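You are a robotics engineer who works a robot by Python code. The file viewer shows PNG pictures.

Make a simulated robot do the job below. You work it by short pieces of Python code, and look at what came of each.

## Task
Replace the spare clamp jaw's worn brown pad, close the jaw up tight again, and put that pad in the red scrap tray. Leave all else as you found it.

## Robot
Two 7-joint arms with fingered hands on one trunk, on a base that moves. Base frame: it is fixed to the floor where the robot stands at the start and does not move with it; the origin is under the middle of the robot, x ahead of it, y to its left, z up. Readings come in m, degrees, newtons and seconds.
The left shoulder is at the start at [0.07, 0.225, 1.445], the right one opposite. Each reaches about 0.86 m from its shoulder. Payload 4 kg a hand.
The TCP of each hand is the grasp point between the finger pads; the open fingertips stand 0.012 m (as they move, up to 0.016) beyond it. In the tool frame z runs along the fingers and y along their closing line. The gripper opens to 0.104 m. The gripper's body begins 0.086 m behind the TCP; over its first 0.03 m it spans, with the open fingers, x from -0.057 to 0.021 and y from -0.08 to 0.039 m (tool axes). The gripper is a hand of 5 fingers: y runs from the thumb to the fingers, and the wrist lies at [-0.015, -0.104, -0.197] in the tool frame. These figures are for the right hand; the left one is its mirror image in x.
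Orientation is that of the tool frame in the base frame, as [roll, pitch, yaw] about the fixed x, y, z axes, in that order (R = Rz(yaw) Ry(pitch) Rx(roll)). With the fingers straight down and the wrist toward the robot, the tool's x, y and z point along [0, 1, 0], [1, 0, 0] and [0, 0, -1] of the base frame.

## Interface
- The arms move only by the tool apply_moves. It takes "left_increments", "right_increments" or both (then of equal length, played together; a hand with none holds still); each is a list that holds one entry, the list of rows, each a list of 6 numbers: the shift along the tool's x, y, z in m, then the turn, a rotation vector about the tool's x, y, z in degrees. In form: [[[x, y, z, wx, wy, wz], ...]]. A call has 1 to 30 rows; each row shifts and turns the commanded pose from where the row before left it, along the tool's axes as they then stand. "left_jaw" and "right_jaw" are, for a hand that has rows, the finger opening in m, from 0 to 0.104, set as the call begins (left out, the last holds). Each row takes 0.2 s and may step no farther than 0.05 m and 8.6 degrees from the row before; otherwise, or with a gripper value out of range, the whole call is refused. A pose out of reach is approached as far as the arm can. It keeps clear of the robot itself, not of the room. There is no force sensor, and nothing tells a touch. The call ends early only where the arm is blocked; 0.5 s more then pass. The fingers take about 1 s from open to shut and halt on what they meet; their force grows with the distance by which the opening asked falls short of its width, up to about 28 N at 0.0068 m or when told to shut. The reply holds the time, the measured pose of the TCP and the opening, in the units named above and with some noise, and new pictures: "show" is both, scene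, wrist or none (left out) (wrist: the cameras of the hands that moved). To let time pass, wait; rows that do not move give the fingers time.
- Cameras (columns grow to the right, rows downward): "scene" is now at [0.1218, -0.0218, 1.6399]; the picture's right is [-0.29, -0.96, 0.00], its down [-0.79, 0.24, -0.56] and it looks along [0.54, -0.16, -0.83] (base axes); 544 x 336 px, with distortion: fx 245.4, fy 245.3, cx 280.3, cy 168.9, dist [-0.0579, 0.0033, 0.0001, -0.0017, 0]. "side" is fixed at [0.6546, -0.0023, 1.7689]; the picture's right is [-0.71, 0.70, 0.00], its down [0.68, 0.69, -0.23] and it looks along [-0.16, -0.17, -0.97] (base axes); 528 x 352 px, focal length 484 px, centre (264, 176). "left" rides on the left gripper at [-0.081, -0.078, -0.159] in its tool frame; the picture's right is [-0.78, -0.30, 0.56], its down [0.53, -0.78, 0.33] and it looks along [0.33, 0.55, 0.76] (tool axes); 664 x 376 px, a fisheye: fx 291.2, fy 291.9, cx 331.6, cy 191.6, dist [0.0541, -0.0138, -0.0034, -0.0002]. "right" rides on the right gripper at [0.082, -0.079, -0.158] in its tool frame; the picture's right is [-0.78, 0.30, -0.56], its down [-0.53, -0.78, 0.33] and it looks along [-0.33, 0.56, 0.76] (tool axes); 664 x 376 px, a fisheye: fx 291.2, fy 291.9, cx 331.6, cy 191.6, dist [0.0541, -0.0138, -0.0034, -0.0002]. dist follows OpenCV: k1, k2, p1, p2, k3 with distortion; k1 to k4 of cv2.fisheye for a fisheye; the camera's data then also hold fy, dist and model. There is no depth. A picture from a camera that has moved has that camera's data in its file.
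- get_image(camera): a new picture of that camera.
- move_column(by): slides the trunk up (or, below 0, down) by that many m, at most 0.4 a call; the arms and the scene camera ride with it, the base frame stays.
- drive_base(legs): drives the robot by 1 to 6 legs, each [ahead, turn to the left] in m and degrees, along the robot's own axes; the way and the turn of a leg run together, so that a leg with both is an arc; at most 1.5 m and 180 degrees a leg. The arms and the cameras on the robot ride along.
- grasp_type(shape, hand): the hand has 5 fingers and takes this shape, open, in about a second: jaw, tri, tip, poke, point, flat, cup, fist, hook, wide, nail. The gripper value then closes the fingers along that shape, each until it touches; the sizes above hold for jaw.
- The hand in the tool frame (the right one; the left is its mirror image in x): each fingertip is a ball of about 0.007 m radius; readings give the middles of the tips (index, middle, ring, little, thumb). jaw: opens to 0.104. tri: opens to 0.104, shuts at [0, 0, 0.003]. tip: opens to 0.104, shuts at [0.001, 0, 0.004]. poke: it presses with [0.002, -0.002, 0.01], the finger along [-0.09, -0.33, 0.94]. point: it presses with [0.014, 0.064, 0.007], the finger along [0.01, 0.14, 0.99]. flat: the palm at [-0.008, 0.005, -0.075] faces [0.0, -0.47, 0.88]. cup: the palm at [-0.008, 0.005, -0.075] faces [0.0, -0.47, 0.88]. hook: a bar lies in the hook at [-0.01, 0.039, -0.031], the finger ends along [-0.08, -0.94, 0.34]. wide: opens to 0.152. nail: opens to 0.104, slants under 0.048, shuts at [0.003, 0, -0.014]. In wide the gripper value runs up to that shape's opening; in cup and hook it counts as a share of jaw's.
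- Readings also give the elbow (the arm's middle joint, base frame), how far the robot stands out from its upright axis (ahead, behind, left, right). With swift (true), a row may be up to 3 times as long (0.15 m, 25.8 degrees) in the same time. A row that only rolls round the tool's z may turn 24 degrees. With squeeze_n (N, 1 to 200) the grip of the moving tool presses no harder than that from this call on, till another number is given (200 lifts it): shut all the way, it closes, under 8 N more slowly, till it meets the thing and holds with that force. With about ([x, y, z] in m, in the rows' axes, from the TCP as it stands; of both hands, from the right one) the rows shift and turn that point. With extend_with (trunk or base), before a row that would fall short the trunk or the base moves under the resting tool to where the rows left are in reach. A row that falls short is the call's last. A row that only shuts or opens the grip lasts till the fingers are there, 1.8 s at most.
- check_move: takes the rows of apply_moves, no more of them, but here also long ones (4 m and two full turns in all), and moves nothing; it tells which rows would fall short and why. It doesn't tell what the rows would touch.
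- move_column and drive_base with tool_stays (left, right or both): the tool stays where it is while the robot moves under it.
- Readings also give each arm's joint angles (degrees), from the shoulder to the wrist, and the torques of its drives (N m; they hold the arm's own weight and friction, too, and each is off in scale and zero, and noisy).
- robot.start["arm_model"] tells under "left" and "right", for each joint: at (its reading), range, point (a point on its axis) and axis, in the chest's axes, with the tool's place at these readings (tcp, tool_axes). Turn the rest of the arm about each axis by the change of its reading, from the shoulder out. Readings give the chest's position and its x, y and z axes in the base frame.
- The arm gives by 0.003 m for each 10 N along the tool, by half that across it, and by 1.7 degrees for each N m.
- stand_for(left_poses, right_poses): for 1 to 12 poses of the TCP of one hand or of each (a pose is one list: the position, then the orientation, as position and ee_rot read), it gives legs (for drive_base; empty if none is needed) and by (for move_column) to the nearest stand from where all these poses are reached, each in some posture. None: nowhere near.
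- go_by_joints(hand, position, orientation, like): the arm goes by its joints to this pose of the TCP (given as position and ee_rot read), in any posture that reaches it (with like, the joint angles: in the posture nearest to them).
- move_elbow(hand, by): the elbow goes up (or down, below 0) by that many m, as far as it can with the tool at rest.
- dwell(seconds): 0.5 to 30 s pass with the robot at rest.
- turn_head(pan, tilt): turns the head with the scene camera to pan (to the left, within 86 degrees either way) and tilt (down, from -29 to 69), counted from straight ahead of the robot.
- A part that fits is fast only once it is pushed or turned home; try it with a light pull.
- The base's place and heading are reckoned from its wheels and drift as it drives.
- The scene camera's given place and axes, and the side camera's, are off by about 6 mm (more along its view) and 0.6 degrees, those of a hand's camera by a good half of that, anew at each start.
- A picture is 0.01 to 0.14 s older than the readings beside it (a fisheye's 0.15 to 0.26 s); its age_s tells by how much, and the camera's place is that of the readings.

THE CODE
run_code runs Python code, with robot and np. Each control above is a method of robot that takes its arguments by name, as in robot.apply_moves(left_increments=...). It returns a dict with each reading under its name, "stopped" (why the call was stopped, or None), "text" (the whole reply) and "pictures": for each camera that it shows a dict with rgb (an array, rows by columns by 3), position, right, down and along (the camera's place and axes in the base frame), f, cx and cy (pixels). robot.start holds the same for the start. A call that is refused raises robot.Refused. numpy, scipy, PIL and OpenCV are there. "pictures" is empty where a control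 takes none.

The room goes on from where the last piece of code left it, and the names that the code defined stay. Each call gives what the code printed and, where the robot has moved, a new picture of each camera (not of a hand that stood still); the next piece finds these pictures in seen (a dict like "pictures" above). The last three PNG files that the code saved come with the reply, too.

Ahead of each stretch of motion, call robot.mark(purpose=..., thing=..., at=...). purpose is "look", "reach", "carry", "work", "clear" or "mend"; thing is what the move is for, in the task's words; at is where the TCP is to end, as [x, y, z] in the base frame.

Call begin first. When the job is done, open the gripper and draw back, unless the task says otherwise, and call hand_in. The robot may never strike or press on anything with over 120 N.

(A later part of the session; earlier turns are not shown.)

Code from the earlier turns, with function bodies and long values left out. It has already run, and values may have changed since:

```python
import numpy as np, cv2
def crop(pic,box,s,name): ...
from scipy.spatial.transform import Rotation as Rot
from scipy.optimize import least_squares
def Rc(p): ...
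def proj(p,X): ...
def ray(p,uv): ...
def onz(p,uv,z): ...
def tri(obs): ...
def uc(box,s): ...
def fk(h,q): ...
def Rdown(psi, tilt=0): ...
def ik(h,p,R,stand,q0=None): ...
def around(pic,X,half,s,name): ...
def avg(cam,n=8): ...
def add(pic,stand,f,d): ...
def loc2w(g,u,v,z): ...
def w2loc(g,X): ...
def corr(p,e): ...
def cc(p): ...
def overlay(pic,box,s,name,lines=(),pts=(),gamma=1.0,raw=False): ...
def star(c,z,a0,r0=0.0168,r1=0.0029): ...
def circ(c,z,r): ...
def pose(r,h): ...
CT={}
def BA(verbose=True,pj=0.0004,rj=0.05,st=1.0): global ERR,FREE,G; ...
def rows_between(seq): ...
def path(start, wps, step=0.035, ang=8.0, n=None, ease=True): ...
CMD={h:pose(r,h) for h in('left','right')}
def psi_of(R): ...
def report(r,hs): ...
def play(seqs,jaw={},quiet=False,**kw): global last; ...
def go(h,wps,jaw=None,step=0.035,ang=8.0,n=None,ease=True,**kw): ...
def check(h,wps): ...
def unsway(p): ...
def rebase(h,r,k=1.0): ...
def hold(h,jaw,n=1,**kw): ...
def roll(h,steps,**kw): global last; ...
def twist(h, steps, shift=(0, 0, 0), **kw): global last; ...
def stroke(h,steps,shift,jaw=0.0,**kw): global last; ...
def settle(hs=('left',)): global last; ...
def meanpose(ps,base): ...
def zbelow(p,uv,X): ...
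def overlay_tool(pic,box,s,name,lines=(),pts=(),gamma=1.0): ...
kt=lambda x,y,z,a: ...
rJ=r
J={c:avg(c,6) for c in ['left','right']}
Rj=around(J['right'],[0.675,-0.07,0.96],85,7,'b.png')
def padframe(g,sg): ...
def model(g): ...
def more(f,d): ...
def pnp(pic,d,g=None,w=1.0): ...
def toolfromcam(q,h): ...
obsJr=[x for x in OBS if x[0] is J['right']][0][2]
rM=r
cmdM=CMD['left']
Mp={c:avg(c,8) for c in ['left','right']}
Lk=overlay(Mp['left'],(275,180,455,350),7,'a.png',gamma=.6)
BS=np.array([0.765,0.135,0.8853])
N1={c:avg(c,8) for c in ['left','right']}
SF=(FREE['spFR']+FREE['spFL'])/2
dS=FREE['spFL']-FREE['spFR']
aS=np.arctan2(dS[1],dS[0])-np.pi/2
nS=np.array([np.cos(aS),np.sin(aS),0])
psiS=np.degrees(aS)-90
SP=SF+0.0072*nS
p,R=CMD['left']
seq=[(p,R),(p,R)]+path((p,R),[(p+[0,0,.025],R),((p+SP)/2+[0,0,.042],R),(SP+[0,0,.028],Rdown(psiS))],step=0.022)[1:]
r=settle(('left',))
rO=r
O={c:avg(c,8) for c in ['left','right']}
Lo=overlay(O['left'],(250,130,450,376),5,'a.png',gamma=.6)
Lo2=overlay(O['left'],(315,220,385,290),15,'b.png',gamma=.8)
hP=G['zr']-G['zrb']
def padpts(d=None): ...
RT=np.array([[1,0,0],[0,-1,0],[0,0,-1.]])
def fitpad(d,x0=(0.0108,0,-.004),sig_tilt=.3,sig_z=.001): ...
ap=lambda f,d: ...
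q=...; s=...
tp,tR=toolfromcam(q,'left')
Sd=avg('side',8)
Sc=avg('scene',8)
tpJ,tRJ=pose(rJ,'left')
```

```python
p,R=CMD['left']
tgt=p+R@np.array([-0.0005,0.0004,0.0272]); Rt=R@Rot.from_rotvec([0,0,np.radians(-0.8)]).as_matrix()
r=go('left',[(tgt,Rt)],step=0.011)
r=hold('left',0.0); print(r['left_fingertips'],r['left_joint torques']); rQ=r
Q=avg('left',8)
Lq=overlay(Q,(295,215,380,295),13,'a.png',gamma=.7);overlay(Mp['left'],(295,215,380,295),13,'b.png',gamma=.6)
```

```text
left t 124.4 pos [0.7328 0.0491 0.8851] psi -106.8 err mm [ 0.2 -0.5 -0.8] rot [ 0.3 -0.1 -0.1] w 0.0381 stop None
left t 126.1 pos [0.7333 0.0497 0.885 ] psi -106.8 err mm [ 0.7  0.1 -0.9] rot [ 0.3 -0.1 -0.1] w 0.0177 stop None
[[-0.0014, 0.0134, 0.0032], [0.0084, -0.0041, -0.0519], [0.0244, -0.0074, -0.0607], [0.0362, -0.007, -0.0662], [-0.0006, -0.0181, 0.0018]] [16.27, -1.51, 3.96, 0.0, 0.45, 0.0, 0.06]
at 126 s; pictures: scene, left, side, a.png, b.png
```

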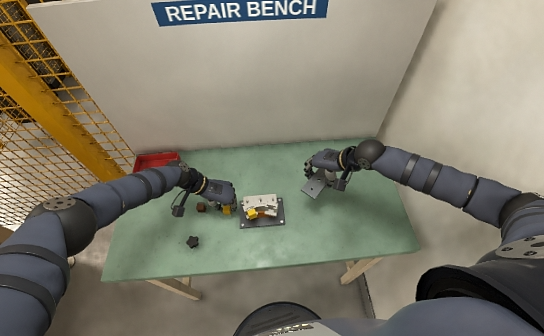

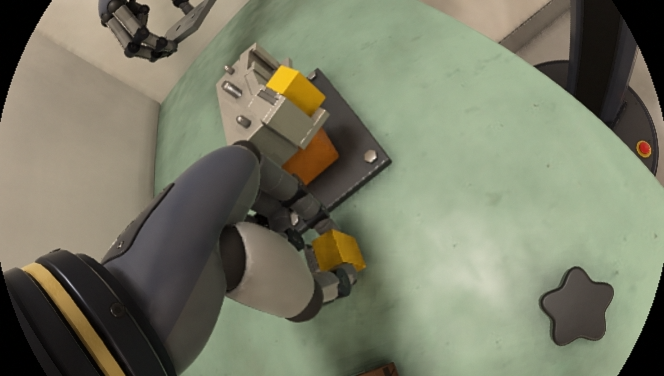

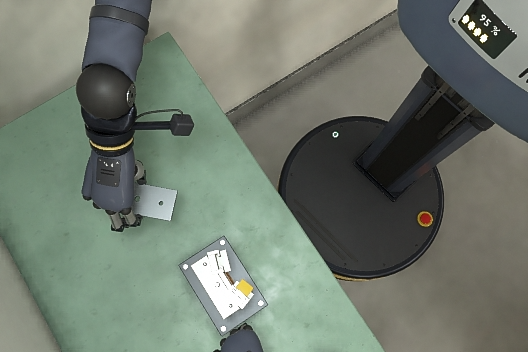

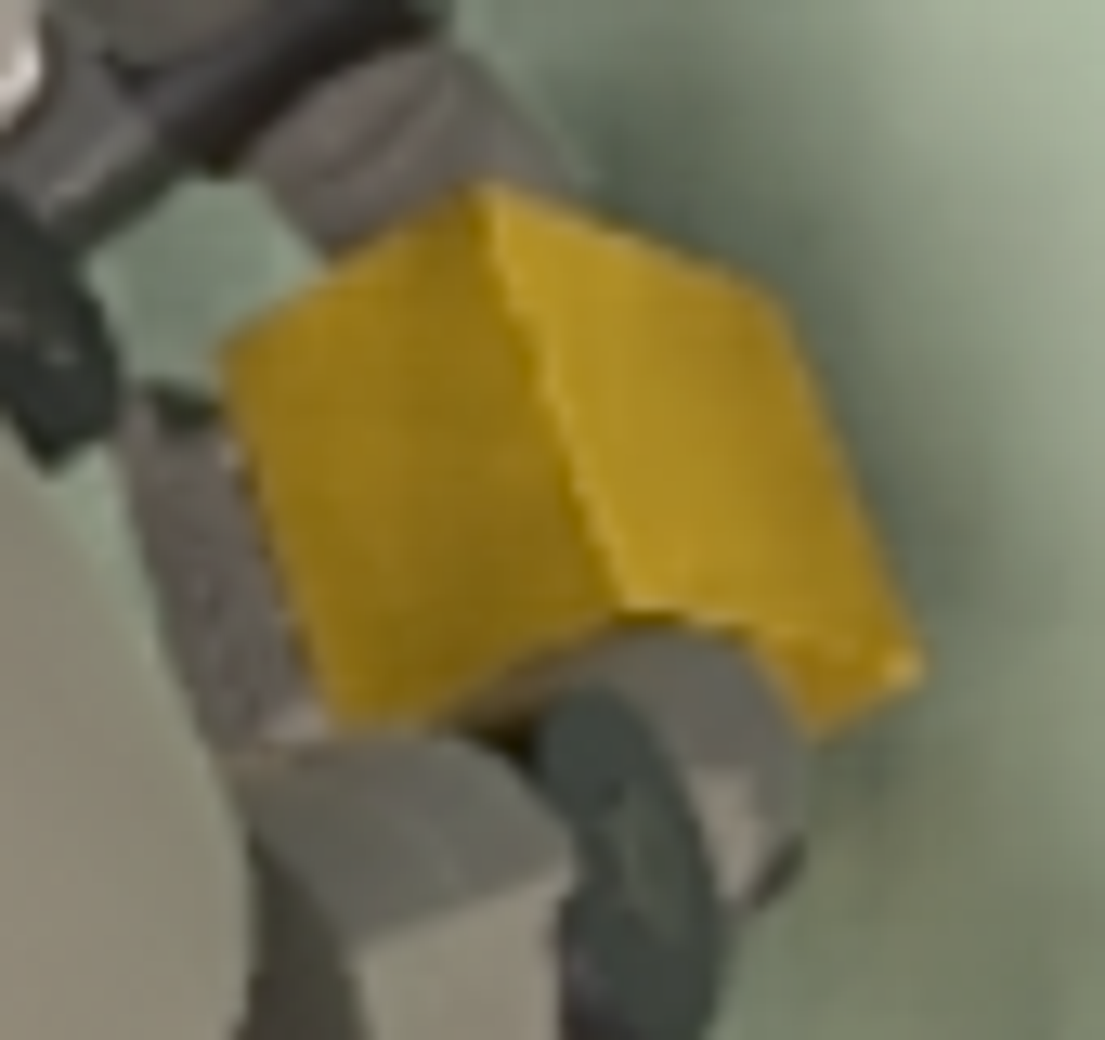

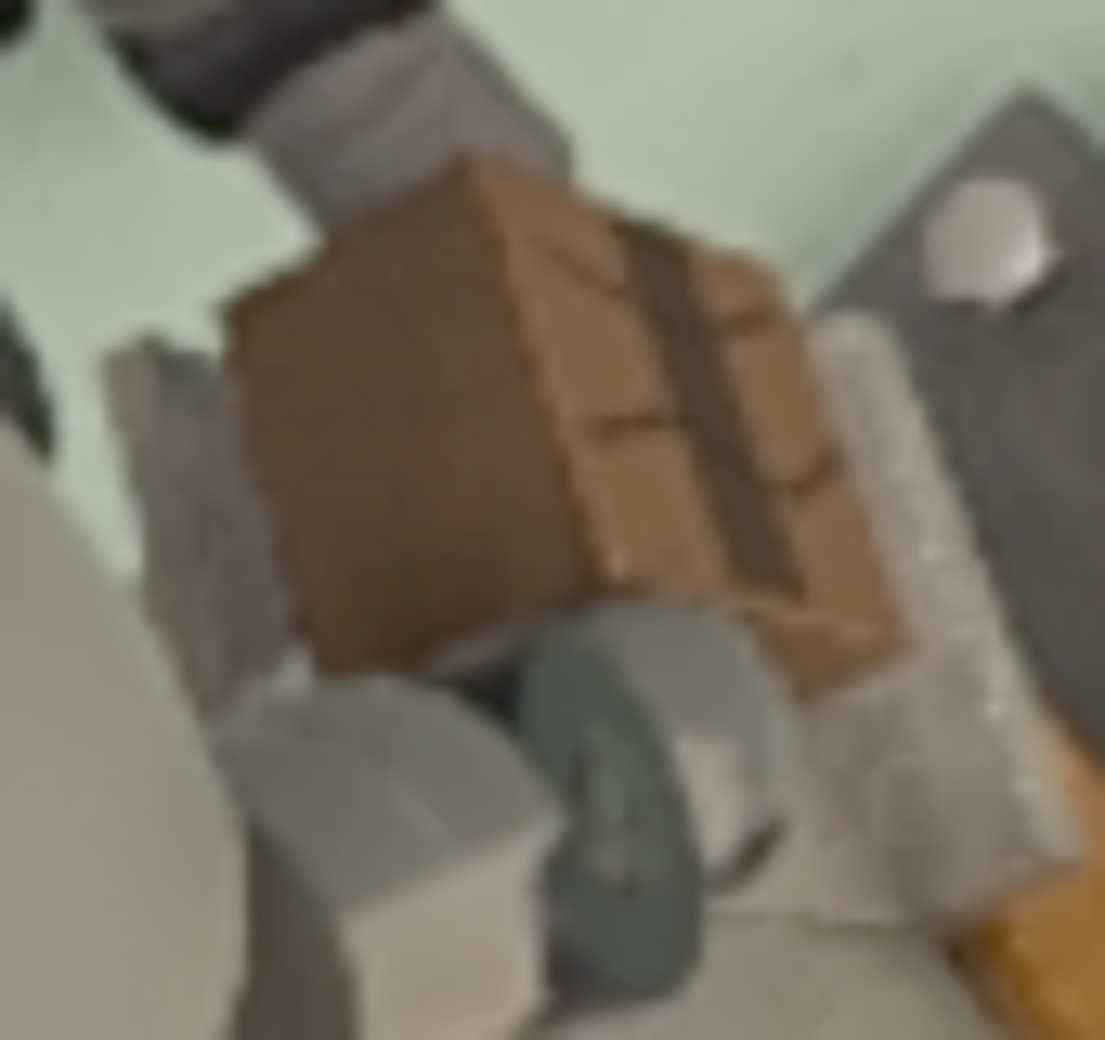

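```python
xQ=fitpad(ap(Lq,dict(tfR=(478,180),tfL=(625,608),tbR=(213,350),bfR=(775,288),bfL=(930,678))),x0=(.0108,0,-.0045),sig_z=.0003)
xM=fitpad(ap(Lq,dict(tfR=(474,143),tfL=(603,580),tbR=(218,305),bfR=(765,255),bfL=(917,648))),x0=(.0108,0,-.0045),sig_z=.0003)
pM,RM=cmdM[0]+[-0.0005,0,0.0022],cmdM[1]
dyaw=np.degrees(xQ[5]-xM[5]); print(dyaw)
RH=RM@Rot.from_rotvec([0,0,-np.radians(dyaw)]).as_matrix()
HOV=pM+RM@xM[:3]-RH@xQ[:3]+[0,0,.008]; print(HOV,psi_of(RH))
robot.mark(purpose='carry',thing='new yellow pad',at=(HOV-[0,0,.034]).round(4).tolist())
p,R=CMD['left']
seq=path((p,R),[(p+[0,0.002,.04],R),(p+[-.005,0,.10],R),((p+HOV)/2*[1,1,0]+[0,0,1.005],Rdown(-113)),(HOV+[0,0,.015],RH),(HOV,RH)],step=0.026)
r=play({'left':seq})
r=settle(('left',)); rU=r; print(r['left_fingertips'],r['left_joint torques'])
U={c:avg(c,10) for c in ['left','right']}
Lk=overlay(U['left'],(275,180,455,350),7,'a.png',gamma=.6);Rk=overlay(U['right'],(135,50,250,175),9,'b.png',gamma=.7);overlay(U['right'],(165,65,210,110),22,'c.png',gamma=.7)
```

```text
pad in tool mm [11.36 -1.34 -4.61] rot [-0.13 -0.63 -0.05] res [-0.  -0.1  0.6 -0.1  0.1 -0.3 -0.2  0.6 -0.5 -0. ]
pad in tool mm [11.3   1.12 -4.5 ] rot [-0.22 -0.71  1.98] res [ 0.1 -0.   0.9 -0.3 -0.6 -0.3  0.3  0.6 -0.8  0.1]
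-2.035255934717226
[ 0.65852124 -0.08183688  0.97658988] -120.14974577768143
left t 128.8 pos [ 0.6603 -0.0817  0.9735] psi -119.9 err mm [ 1.8  0.1 -3.1] rot [ 0.1 -0.3  0.3] w 0.0171 stop None
left t 129.3 pos [ 0.6603 -0.0818  0.9738] psi -119.9 err mm [ 1.8  0.  -2.8] rot [ 0.1 -0.3  0.3] w 0.0171 stop None
[[-0.0014, 0.0134, 0.0032], [0.0094, -0.0015, -0.0596], [0.0249, -0.0051, -0.0656], [0.0366, -0.0049, -0.0702], [-0.0006, -0.0181, 0.0018]] [16.54, -1.77, 5.42, 0.31, 0.38, -0.24, 0.0]
at 129 s; pictures: scene, left, side, a.png, b.png, c.png
```

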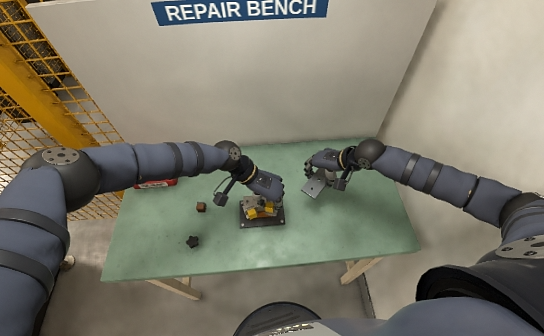

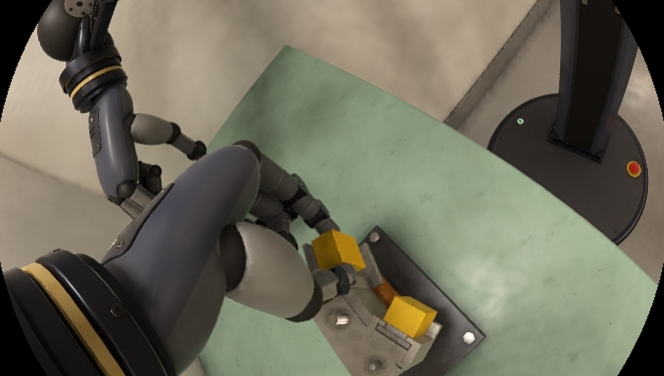

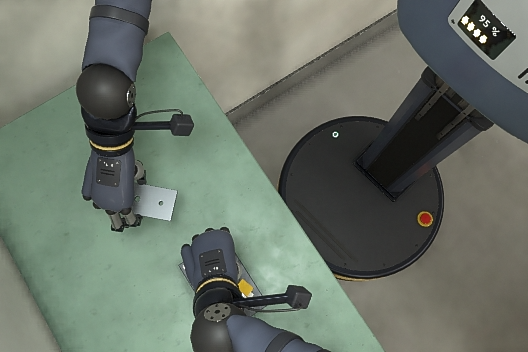

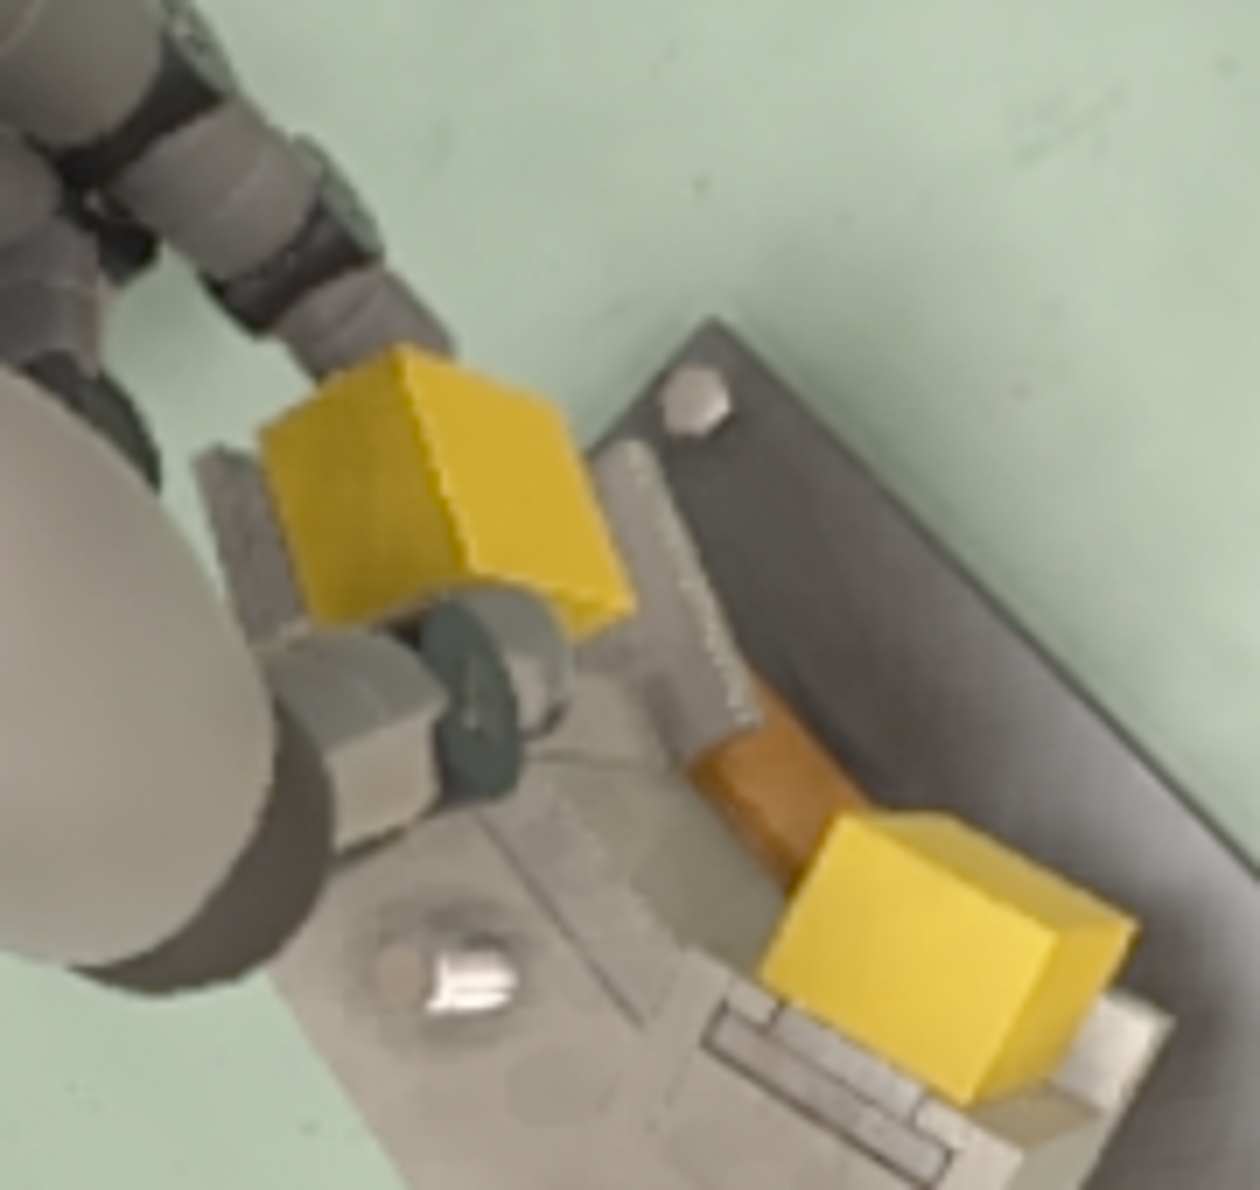

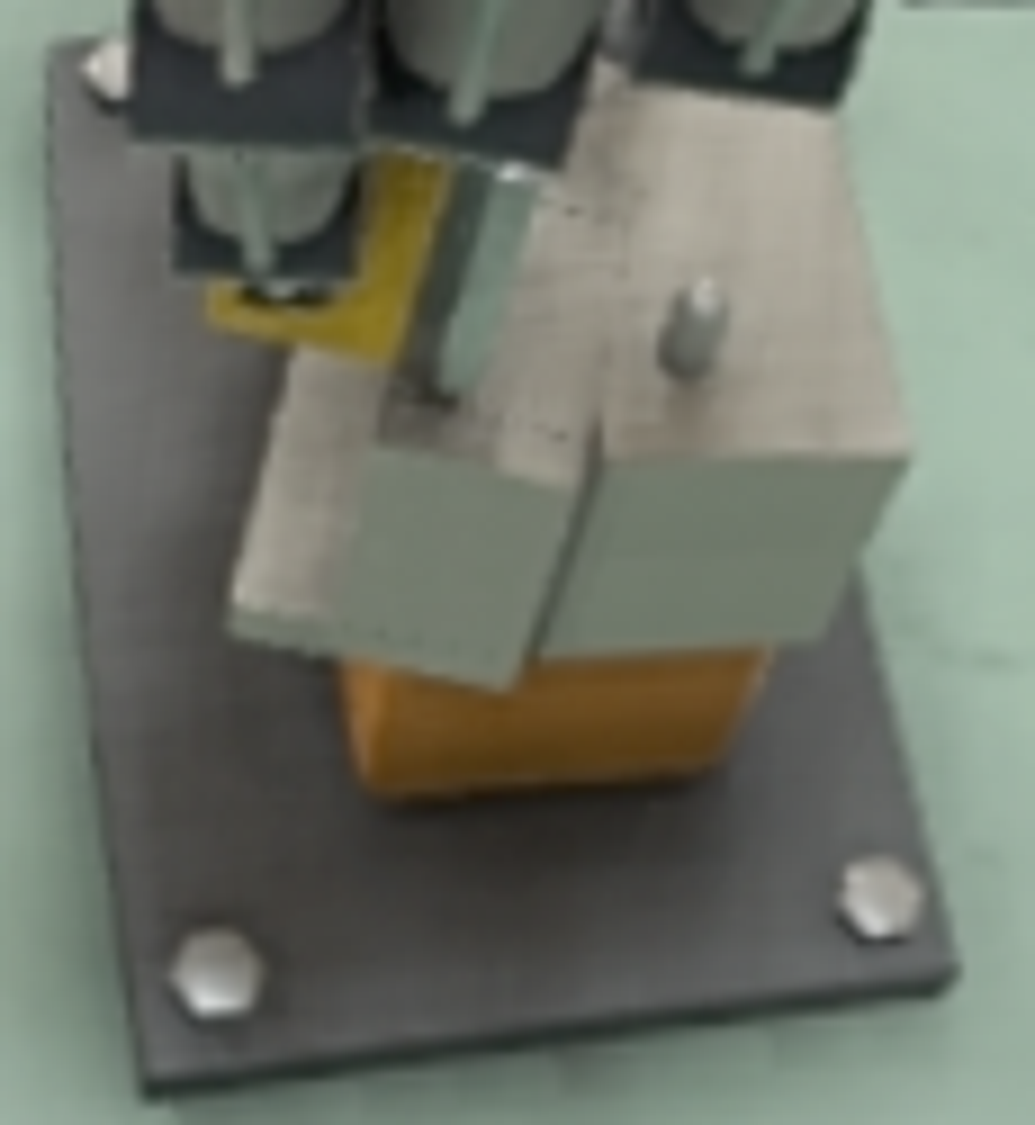

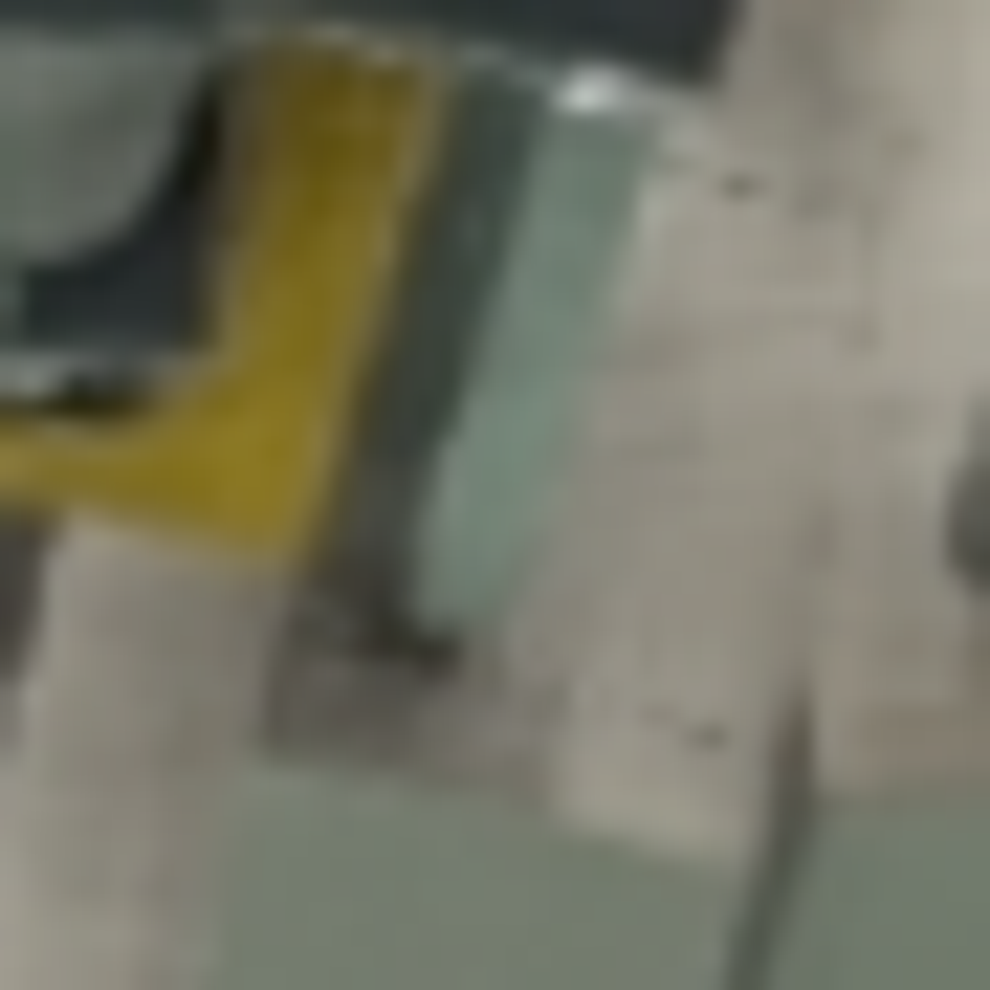

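```python
from scipy.ndimage import map_coordinates, gaussian_filter1d
def edgepts(img,q,segs,rad=2.5):
    out=[]
    for i,(a,b,t0,t1,nc) in enumerate(segs):
        for c in range(nc):
            ts=t0+(t1-t0)*(c+np.linspace(0,1,12))/nc; X=a+np.outer(ts,b-a); u=proj(q,X)
            tg=u[-1]-u[0]; tg/=np.linalg.norm(tg); nr=np.array([-tg[1],tg[0]]); s=np.arange(-rad-1,rad+1.01,.125)
            Pp=u[:,None,:]+s[None,:,None]*nr
            prof=np.stack([map_coordinates(img[...,k],[Pp[...,1],Pp[...,0]],order=3,mode='nearest').mean(0) for k in range(3)],1)
            g=np.linalg.norm(gaussian_filter1d(prof,3,axis=0,order=1),axis=1); m=np.abs(s)<=rad
            j=np.argmax(g*m*np.exp(-(s/(1.5*rad))**2)); k=np.abs(s-s[j])<=1; w=np.clip(g[k]-.6*g[j],0,None)
            out.append((i,ts.mean(),proj(q,a+ts.mean()*(b-a))[0]+nr*(w@s[k]/w.sum()),nr,g[j]*8))
    return out
def eres(q,segs,E): return np.array([(proj(q,segs[i][0]+t*(segs[i][1]-segs[i][0]))[0]-u)@nr for i,t,u,nr,g in E])
M=model(G)
def seg(a,b,t0=.12,t1=.88,nc=2,M_=None):
    M_=M_ or M; return (np.array(M_[a],float),np.array(M_[b],float),t0,t1,nc)
def camfit(pic,d0,segs):
    q,s=pnp(pic,d0)
    for it in range(2):
        E=edgepts(pic['f32'],q,segs,1.5); q0=q; p0=cc(pic)
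        Xd=np.array([M[k] for k in d0]); Ud=np.array(list(d0.values()))
        def f(e):
            qq=corr(p0,e); return np.r_[eres(qq,segs,E)/.15,(proj(qq,Xd)-Ud).ravel()/.5,e/np.r_[[.0015]*3,[.003]*3]]
        s=least_squares(f,np.zeros(6),loss='soft_l1',f_scale=2); q=corr(p0,s.x)
    print('cam res',eres(q,segs,E).round(2)); return q
segL=[seg('bFR','bFL',.05,.9,4),seg('Ytfi','Ytbi'),seg('Ybfi','Ybfo'),seg('Ytbi','Ytbo'),seg('Ytfo','Ytbo'),seg('Ytfi','Ytfo'),seg('bFR','bBR',.03,.15,1),seg('bFL','bBL',.05,.25,1)]
dU=ap(Lk,dict(sFR=(696,400),bFR=(713,315),Ytfi=(843,812),Ytfo=(1056,935),Ytbi=(759,971),Ytbo=(966,1104),Ybfo=(1141,926),Ysfi=(724,1005),Ysbi=(704,1044),Ysfo=(954,1154)))
dM=ap(Lk,dict(sFR=(672,374),bFR=(693,289),Ytfi=(795,802),Ytfo=(1010,932),Ytbi=(705,965),Ytbo=(914,1105),Ybfo=(1101,926),Ysfi=(667,996),Ysbi=(647,1034),Ysfo=(897,1155)))
qU=camfit(U['left'],dU,segL); qM=camfit(Mp['left'],dM,segL)
for q,rr in((qU,rU),(qM,rM)):
    tp,tR=toolfromcam(q,'left'); print(tp.round(4),round(psi_of(tR),2),rr['left_position'])
segR=[seg('bFR','bFL',.1,.7,3),seg('bFR','bBR',.1,.9,3),seg('Bkfo','Bkbo',.3,.9,1),seg('bodyR','bodyL',.05,.25,1),seg('bBR','bBL',.05,.3,1)]
qUr=camfit(U['right'],obsJr,segR); qMr=camfit(Mp['right'],obsJr,segR)
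oB,nb,wb=padframe(G,-1); RB=np.c_[nb,wb,[0,0,1]]
PM=padpts(); PM.update(fbL=(.008,.0126,0),fbRb=(.008,-.0126,-hP),ffRb=(.0042,-.0126,-hP))
psL=[('tfR','tbR',.1,.9,2),('tfR','bfR',.3,.9,2),('bfR','bfL',.1,.9,2),('tbR','tbL',.1,.7,2),('tfR','tfL',.1,.85,2),('bfL','bbL',.05,.3,1),('fbR','fbL',.05,.35,1)]
psR=[('tbR','bbR',.2,.85,2),('bfR','bbR',.55,.9,1),('fbR','fbRb',.1,.8,2),('ffR','ffRb',.1,.8,2)]
def padworld(x): 
    Rp=RB@Rot.from_rotvec(x[3:]).as_matrix(); return {k:oB+[0,0,G['zr']]+RB@x[:3]+Rp@np.array(v) for k,v in PM.items()}
def padfit(views,x0,rad=2.0):
    x=np.array(x0,float)
    for it in range(3):
        W=padworld(x); Es=[edgepts(pic['f32'],q,[seg(*s,M_=W) for s in ps],rad if it==0 else 1.2) for pic,q,ps in views]
        def f(x):
            W=padworld(x); return np.concatenate([eres(q,[seg(*s,M_=W) for s in ps],E)/.2 for (pic,q,ps),E in zip(views,Es)]+[x[3:]/np.radians(2)])
        s=least_squares(f,x,loss='soft_l1',f_scale=2); x=s.x
    print('n,w,z mm',(x[:3]*1e3).round(2),'rot',np.degrees(x[3:]).round(2),'res',(s.fun[:-3]*.2).round(1)); return x
yM=padfit([(Mp['left'],qM,psL),(Mp['right'],qMr,psR)],[0,0,.0265,0,0,0])
yU=padfit([(U['left'],qU,psL),(U['right'],qUr,psR)],[0.001,0,.032,0,0,0])
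def wire(x):
    W=padworld(x); return [(np.array([W[a],W[b]]),'red') for a,b,*_ in psL+psR]
slot=[(np.array([M[k] for k in('Bsfo','Bsbo','Bsbi','Bsfi','Bsfo')]),'cyan')]
def ov(pic,q,box,s,name,lines,gamma=.7):
    qq=dict(q); qq['rgb']=pic['rgb']; return overlay(qq,box,s,name,lines,gamma=gamma,raw=True)
ov(U['left'],qU,(295,215,380,295),13,'a.png',wire(yU)+slot);ov(U['right'],qUr,(150,55,210,110),18,'b.png',wire(yU)+slot);ov(Mp['right'],qMr,(150,55,210,110),18,'c.png',wire(yM)+slot)
```

```text
cam res [ 0.03  0.31  0.52 -1.6   0.01  0.11  0.01  0.07 -0.14  0.15 -0.19 -0.07
 -0.16 -0.04 -0.23  0.12]
cam res [ 0.12  0.16  0.13  0.17  0.05  0.1  -0.28 -0.27  0.01  0.05 -0.11 -0.17
  0.03  0.04 -0.18  0.03]
[ 0.6606 -0.0823  0.9713] -119.5 [0.6603, -0.0818, 0.9738]
[ 0.661  -0.0802  0.9649] -118.12 [0.6609, -0.0794, 0.968]
cam res [ 0.38  0.24  0.13  0.1   0.14  0.14 -0.32 -0.3  -0.4 ]
cam res [ 0.42  0.31  0.13  0.14  0.13  0.15 -0.2  -0.23 -0.38]
n,w,z mm [ 0.76  0.46 25.87] rot [ 0.68  1.   -0.39] res [-0.   0.1 -0.  -0.1  0.   0.   0.3 -0.  -0.1 -0.2 -0.3  0.4 -0.1  0.7
  0.2  0.1  0.9 -0.4 -0.3]
n,w,z mm [ 1.81 -0.09 32.14] rot [ 0.49  0.98 -0.13] res [-0.1  0.1 -0.1 -0.2  0.  -0.1  0.3  0.3 -0.2 -0.4 -0.5  0.3  0.4  0.3
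  0.2 -0.4  0.4 -0.4 -0.3]
at 129 s; pictures: a.png, b.png, c.png
```

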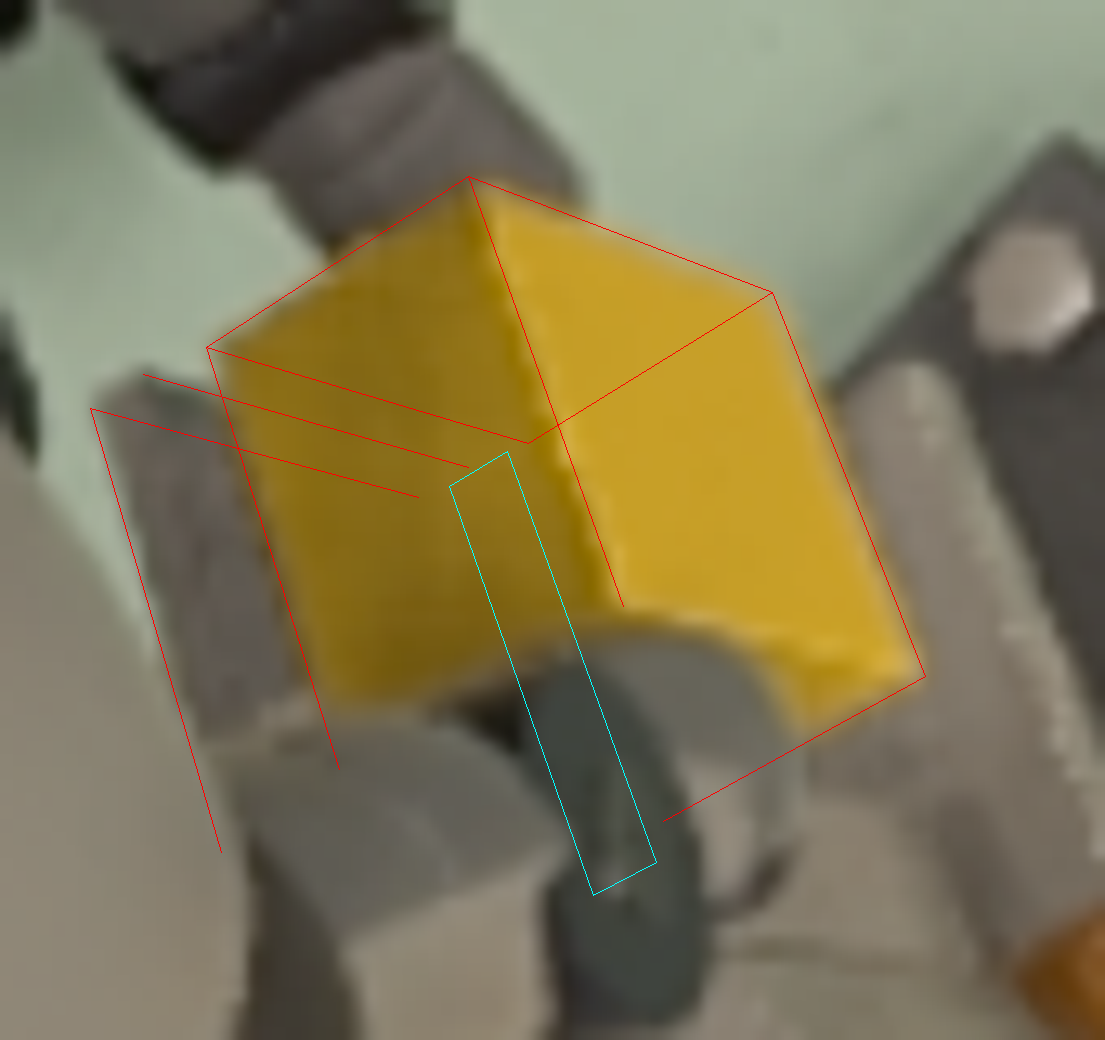

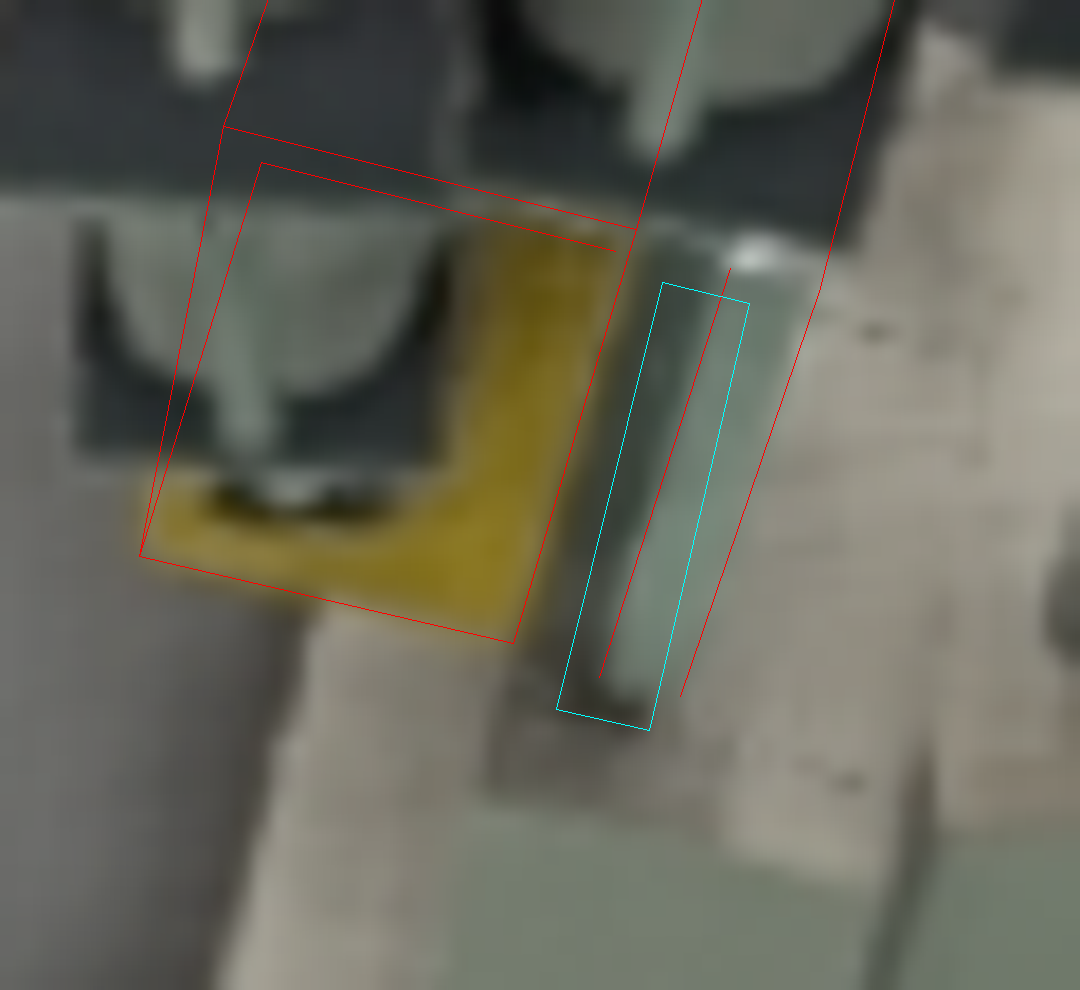

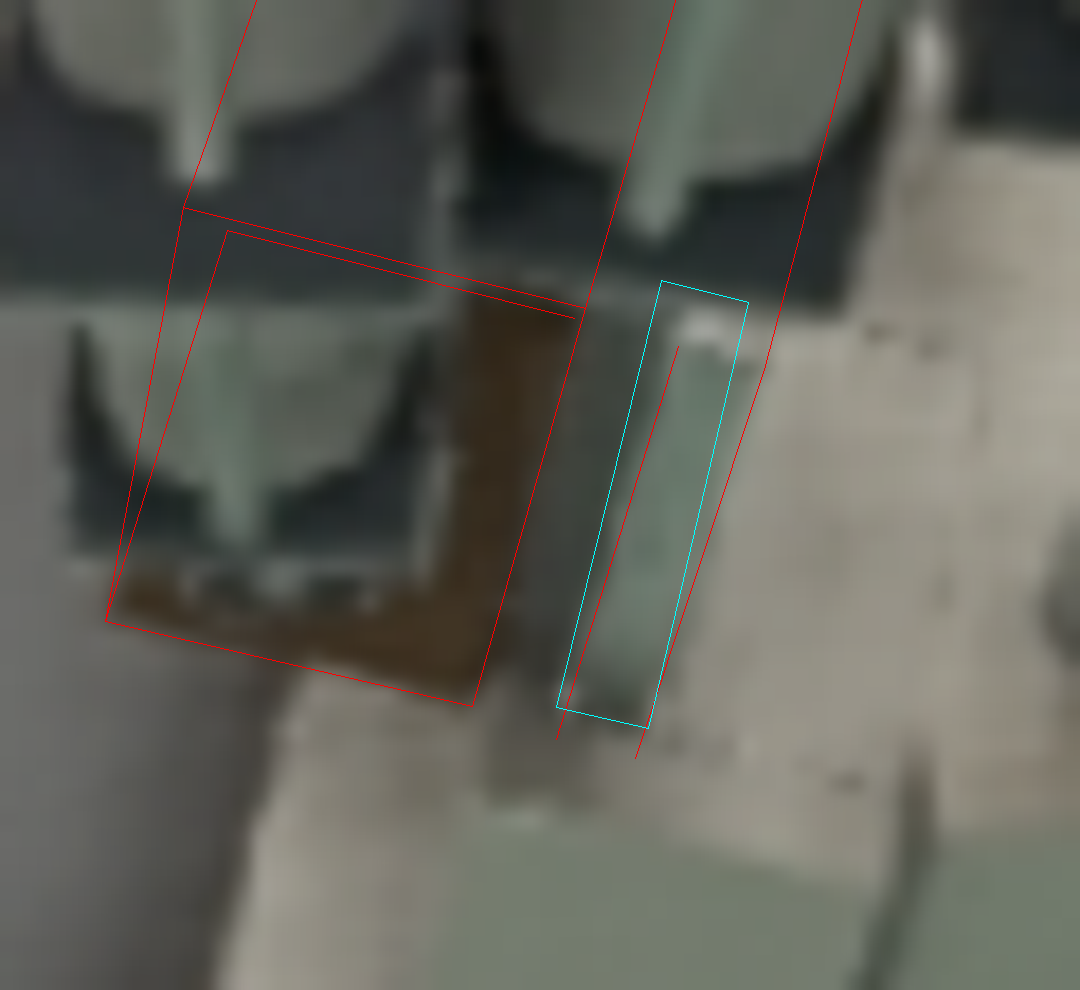

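```python
robot.mark(purpose='work',thing='new yellow pad (slide into the slot)',at=(CMD['left'][0]-[0,0,.034]).round(4).tolist())
def measure(prev,qprev,x0,tag=''):
    V={c:avg(c,10) for c in ['left','right']}
    # carry the hand-picked points over by the last fit
    q0=dict(qprev)
    d0={k:proj(q0,M[k])[0] for k in dU}
    return V,d0
def track(pic,qprev,segs,shift=(0,0,0),rad0=3.0):
    q=dict(qprev); q['position']=qprev['position']+np.array(shift); q0=q
    for it in range(4):
        E=edgepts(pic['f32'],q,segs,rad0 if it==0 else 1.5)
        s=least_squares(lambda e:np.r_[eres(corr(q0,e),segs,E)/.15,e/np.r_[[.0015]*3,[.002]*3]],np.zeros(6),loss='soft_l1',f_scale=2); q=corr(q0,s.x)
    print('track',(s.x[:3]*1e3).round(2),np.degrees(s.x[3:]).round(2),'rms',eres(q,segs,E).std().round(2)); return q
p,R=CMD['left']; dlt=-0.0011*nb+0.00035*wb+[0,0,-0.0008]
r=play({'left':[(p,R),(p+dlt,R)]}); r=settle(('left',)); print(r['left_joint torques'])
V={c:avg(c,10) for c in ['left','right']}
qV=track(V['left'],qU,segL,dlt); qVr=camfit(V['right'],obsJr,segR)
yV=padfit([(V['left'],qV,psL),(V['right'],qVr,psR)],yU+np.r_[RB.T@dlt,0,0,0])
ov(V['left'],qV,(295,215,380,295),13,'a.png',wire(yV)+slot);ov(V['right'],qVr,(150,55,210,110),18,'b.png',wire(yV)+slot)
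```

```text
left t 129.6 pos [ 0.6598 -0.0818  0.9736] psi -119.9 err mm [ 2.1 -0.8 -2.2] rot [ 0.2 -0.3  0.3] w 0.0171 stop None
left t 130.1 pos [ 0.6599 -0.0811  0.9732] psi -119.9 err mm [ 2.2 -0.1 -2.6] rot [ 0.2 -0.3  0.3] w 0.0171 stop None
[16.04, -2.29, 5.9, 0.27, 0.4, -0.24, 0.02]
track [ 0.12 -0.04  0.  ] [-0.05 -0.08  0.23] rms 0.13
cam res [ 0.38  0.3   0.11  0.07  0.12  0.13 -0.65 -0.28 -0.38]
n,w,z mm [ 0.96  0.26 31.49] rot [0.88 0.72 0.34] res [-0.1  0.1 -0.1 -0.1  0.1 -0.1  0.3  0.3 -0.1 -0.5 -0.5  0.4  0.4  0.2
  0.3 -0.3  0.6 -0.4 -0.2]
at 130 s; pictures: scene, side, a.png, b.png
```

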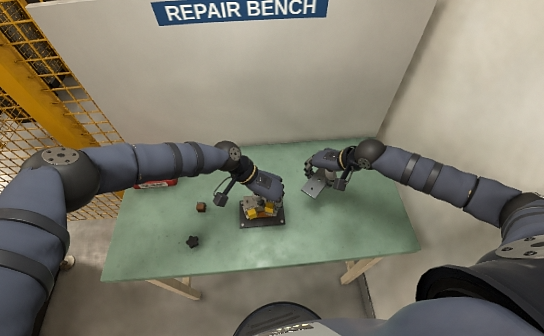

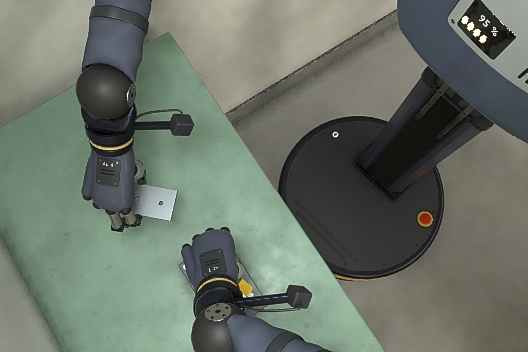

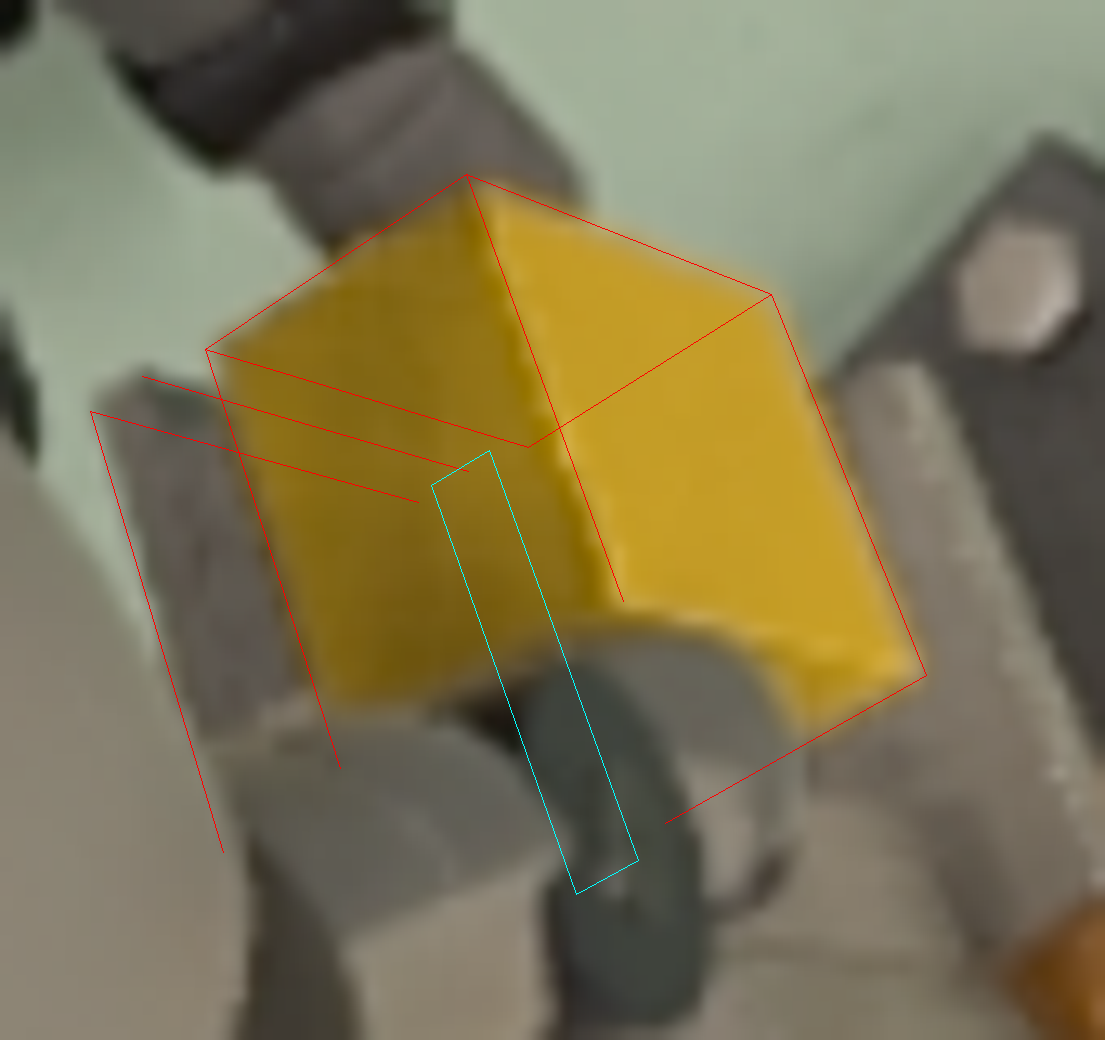

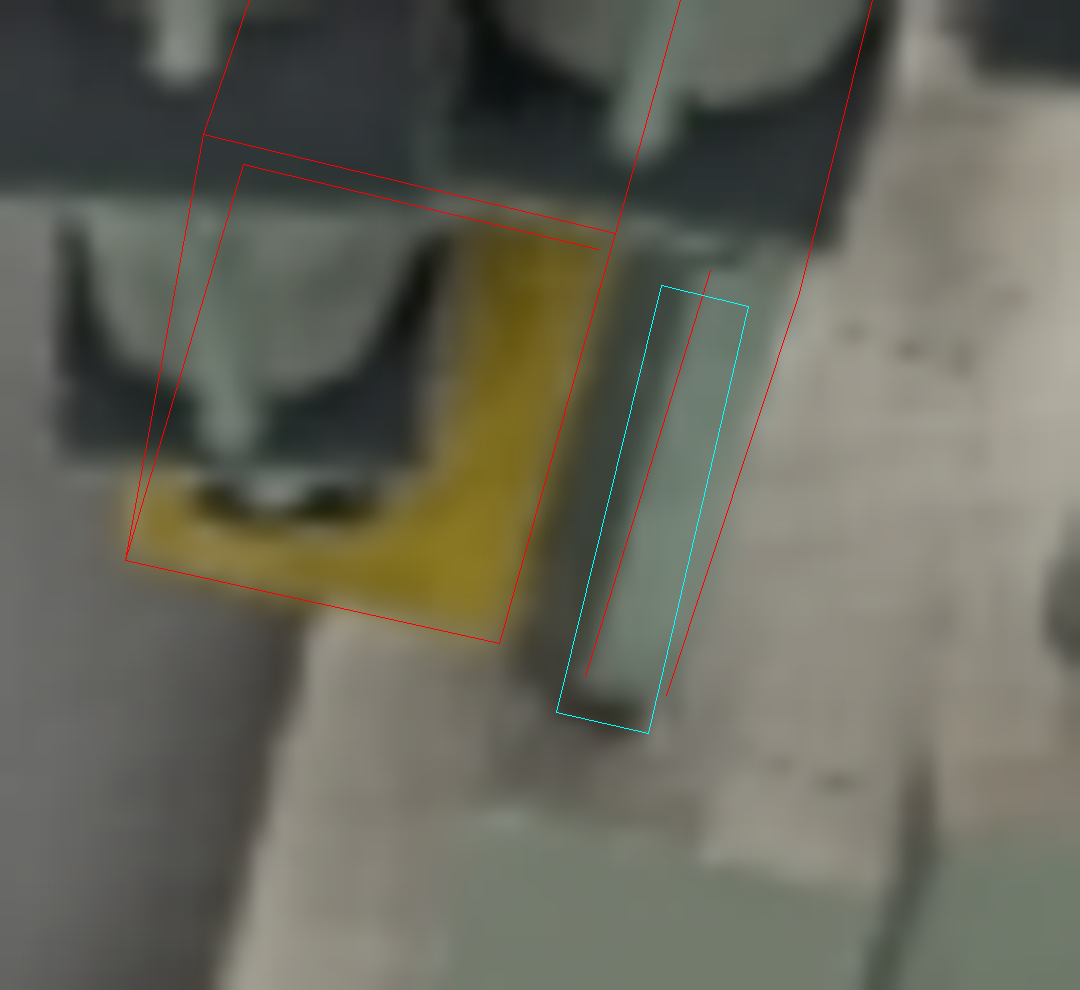

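```python
p,R=CMD['left']; d1=-0.0004*nb+[0,0,-0.0006]; dlt=-0.0004*nb+[0,0,-0.0045]
r=play({'left':[(p,R),(p+d1,R),(p+d1+[0,0,-.0012],R),(p+d1+[0,0,-.0025],R),(p+dlt,R)]}); r=settle(('left',)); print(r['left_joint torques'],r['left_fingertips'])
W1={c:avg(c,10) for c in ['left','right']}
qW=track(W1['left'],qV,segL,dlt); qWr=camfit(W1['right'],obsJr,segR)
yW=padfit([(W1['left'],qW,psL),(W1['right'],qWr,psR)],yV+np.r_[RB.T@dlt,0,0,0])
ov(W1['left'],qW,(295,215,380,295),13,'a.png',wire(yW)+slot);ov(W1['right'],qWr,(150,55,210,110),18,'b.png',wire(yW)+slot)
```

```text
left t 131.2 pos [ 0.6598 -0.0795  0.9709] psi -119.9 err mm [ 2.4  1.3 -0.4] rot [ 0.1 -0.4  0.3] w 0.017 stop None
left t 131.7 pos [ 0.6598 -0.0794  0.9709] psi -119.9 err mm [ 2.4  1.4 -0.4] rot [ 0.1 -0.3  0.3] w 0.017 stop None
[16.39, -1.83, 5.5, 0.22, 0.36, -0.17, 0.02] [[-0.0005, 0.015, 0.0031], [0.0094, -0.0015, -0.0596], [0.026, -0.0036, -0.0655], [0.0366, -0.0049, -0.0702], [0.0008, -0.0168, 0.0018]]
track [ 0.25 -0.53 -1.22] [0.07 0.03 0.18] rms 0.14
cam res [ 0.39  0.29  0.1   0.03  0.13  0.17 -0.21 -0.24 -0.38]
n,w,z mm [-0.16 -0.11 27.53] rot [1.39 0.42 0.86] res [ 0.4 -0.2  0.1 -0.   0.2 -0.1  0.2  0.2 -0.1 -0.2 -0.4  0.3  0.1  0.1
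  0.7  0.8  1.3 -0.4 -0.3]
at 132 s; pictures: scene, left, side, a.png, b.png
```

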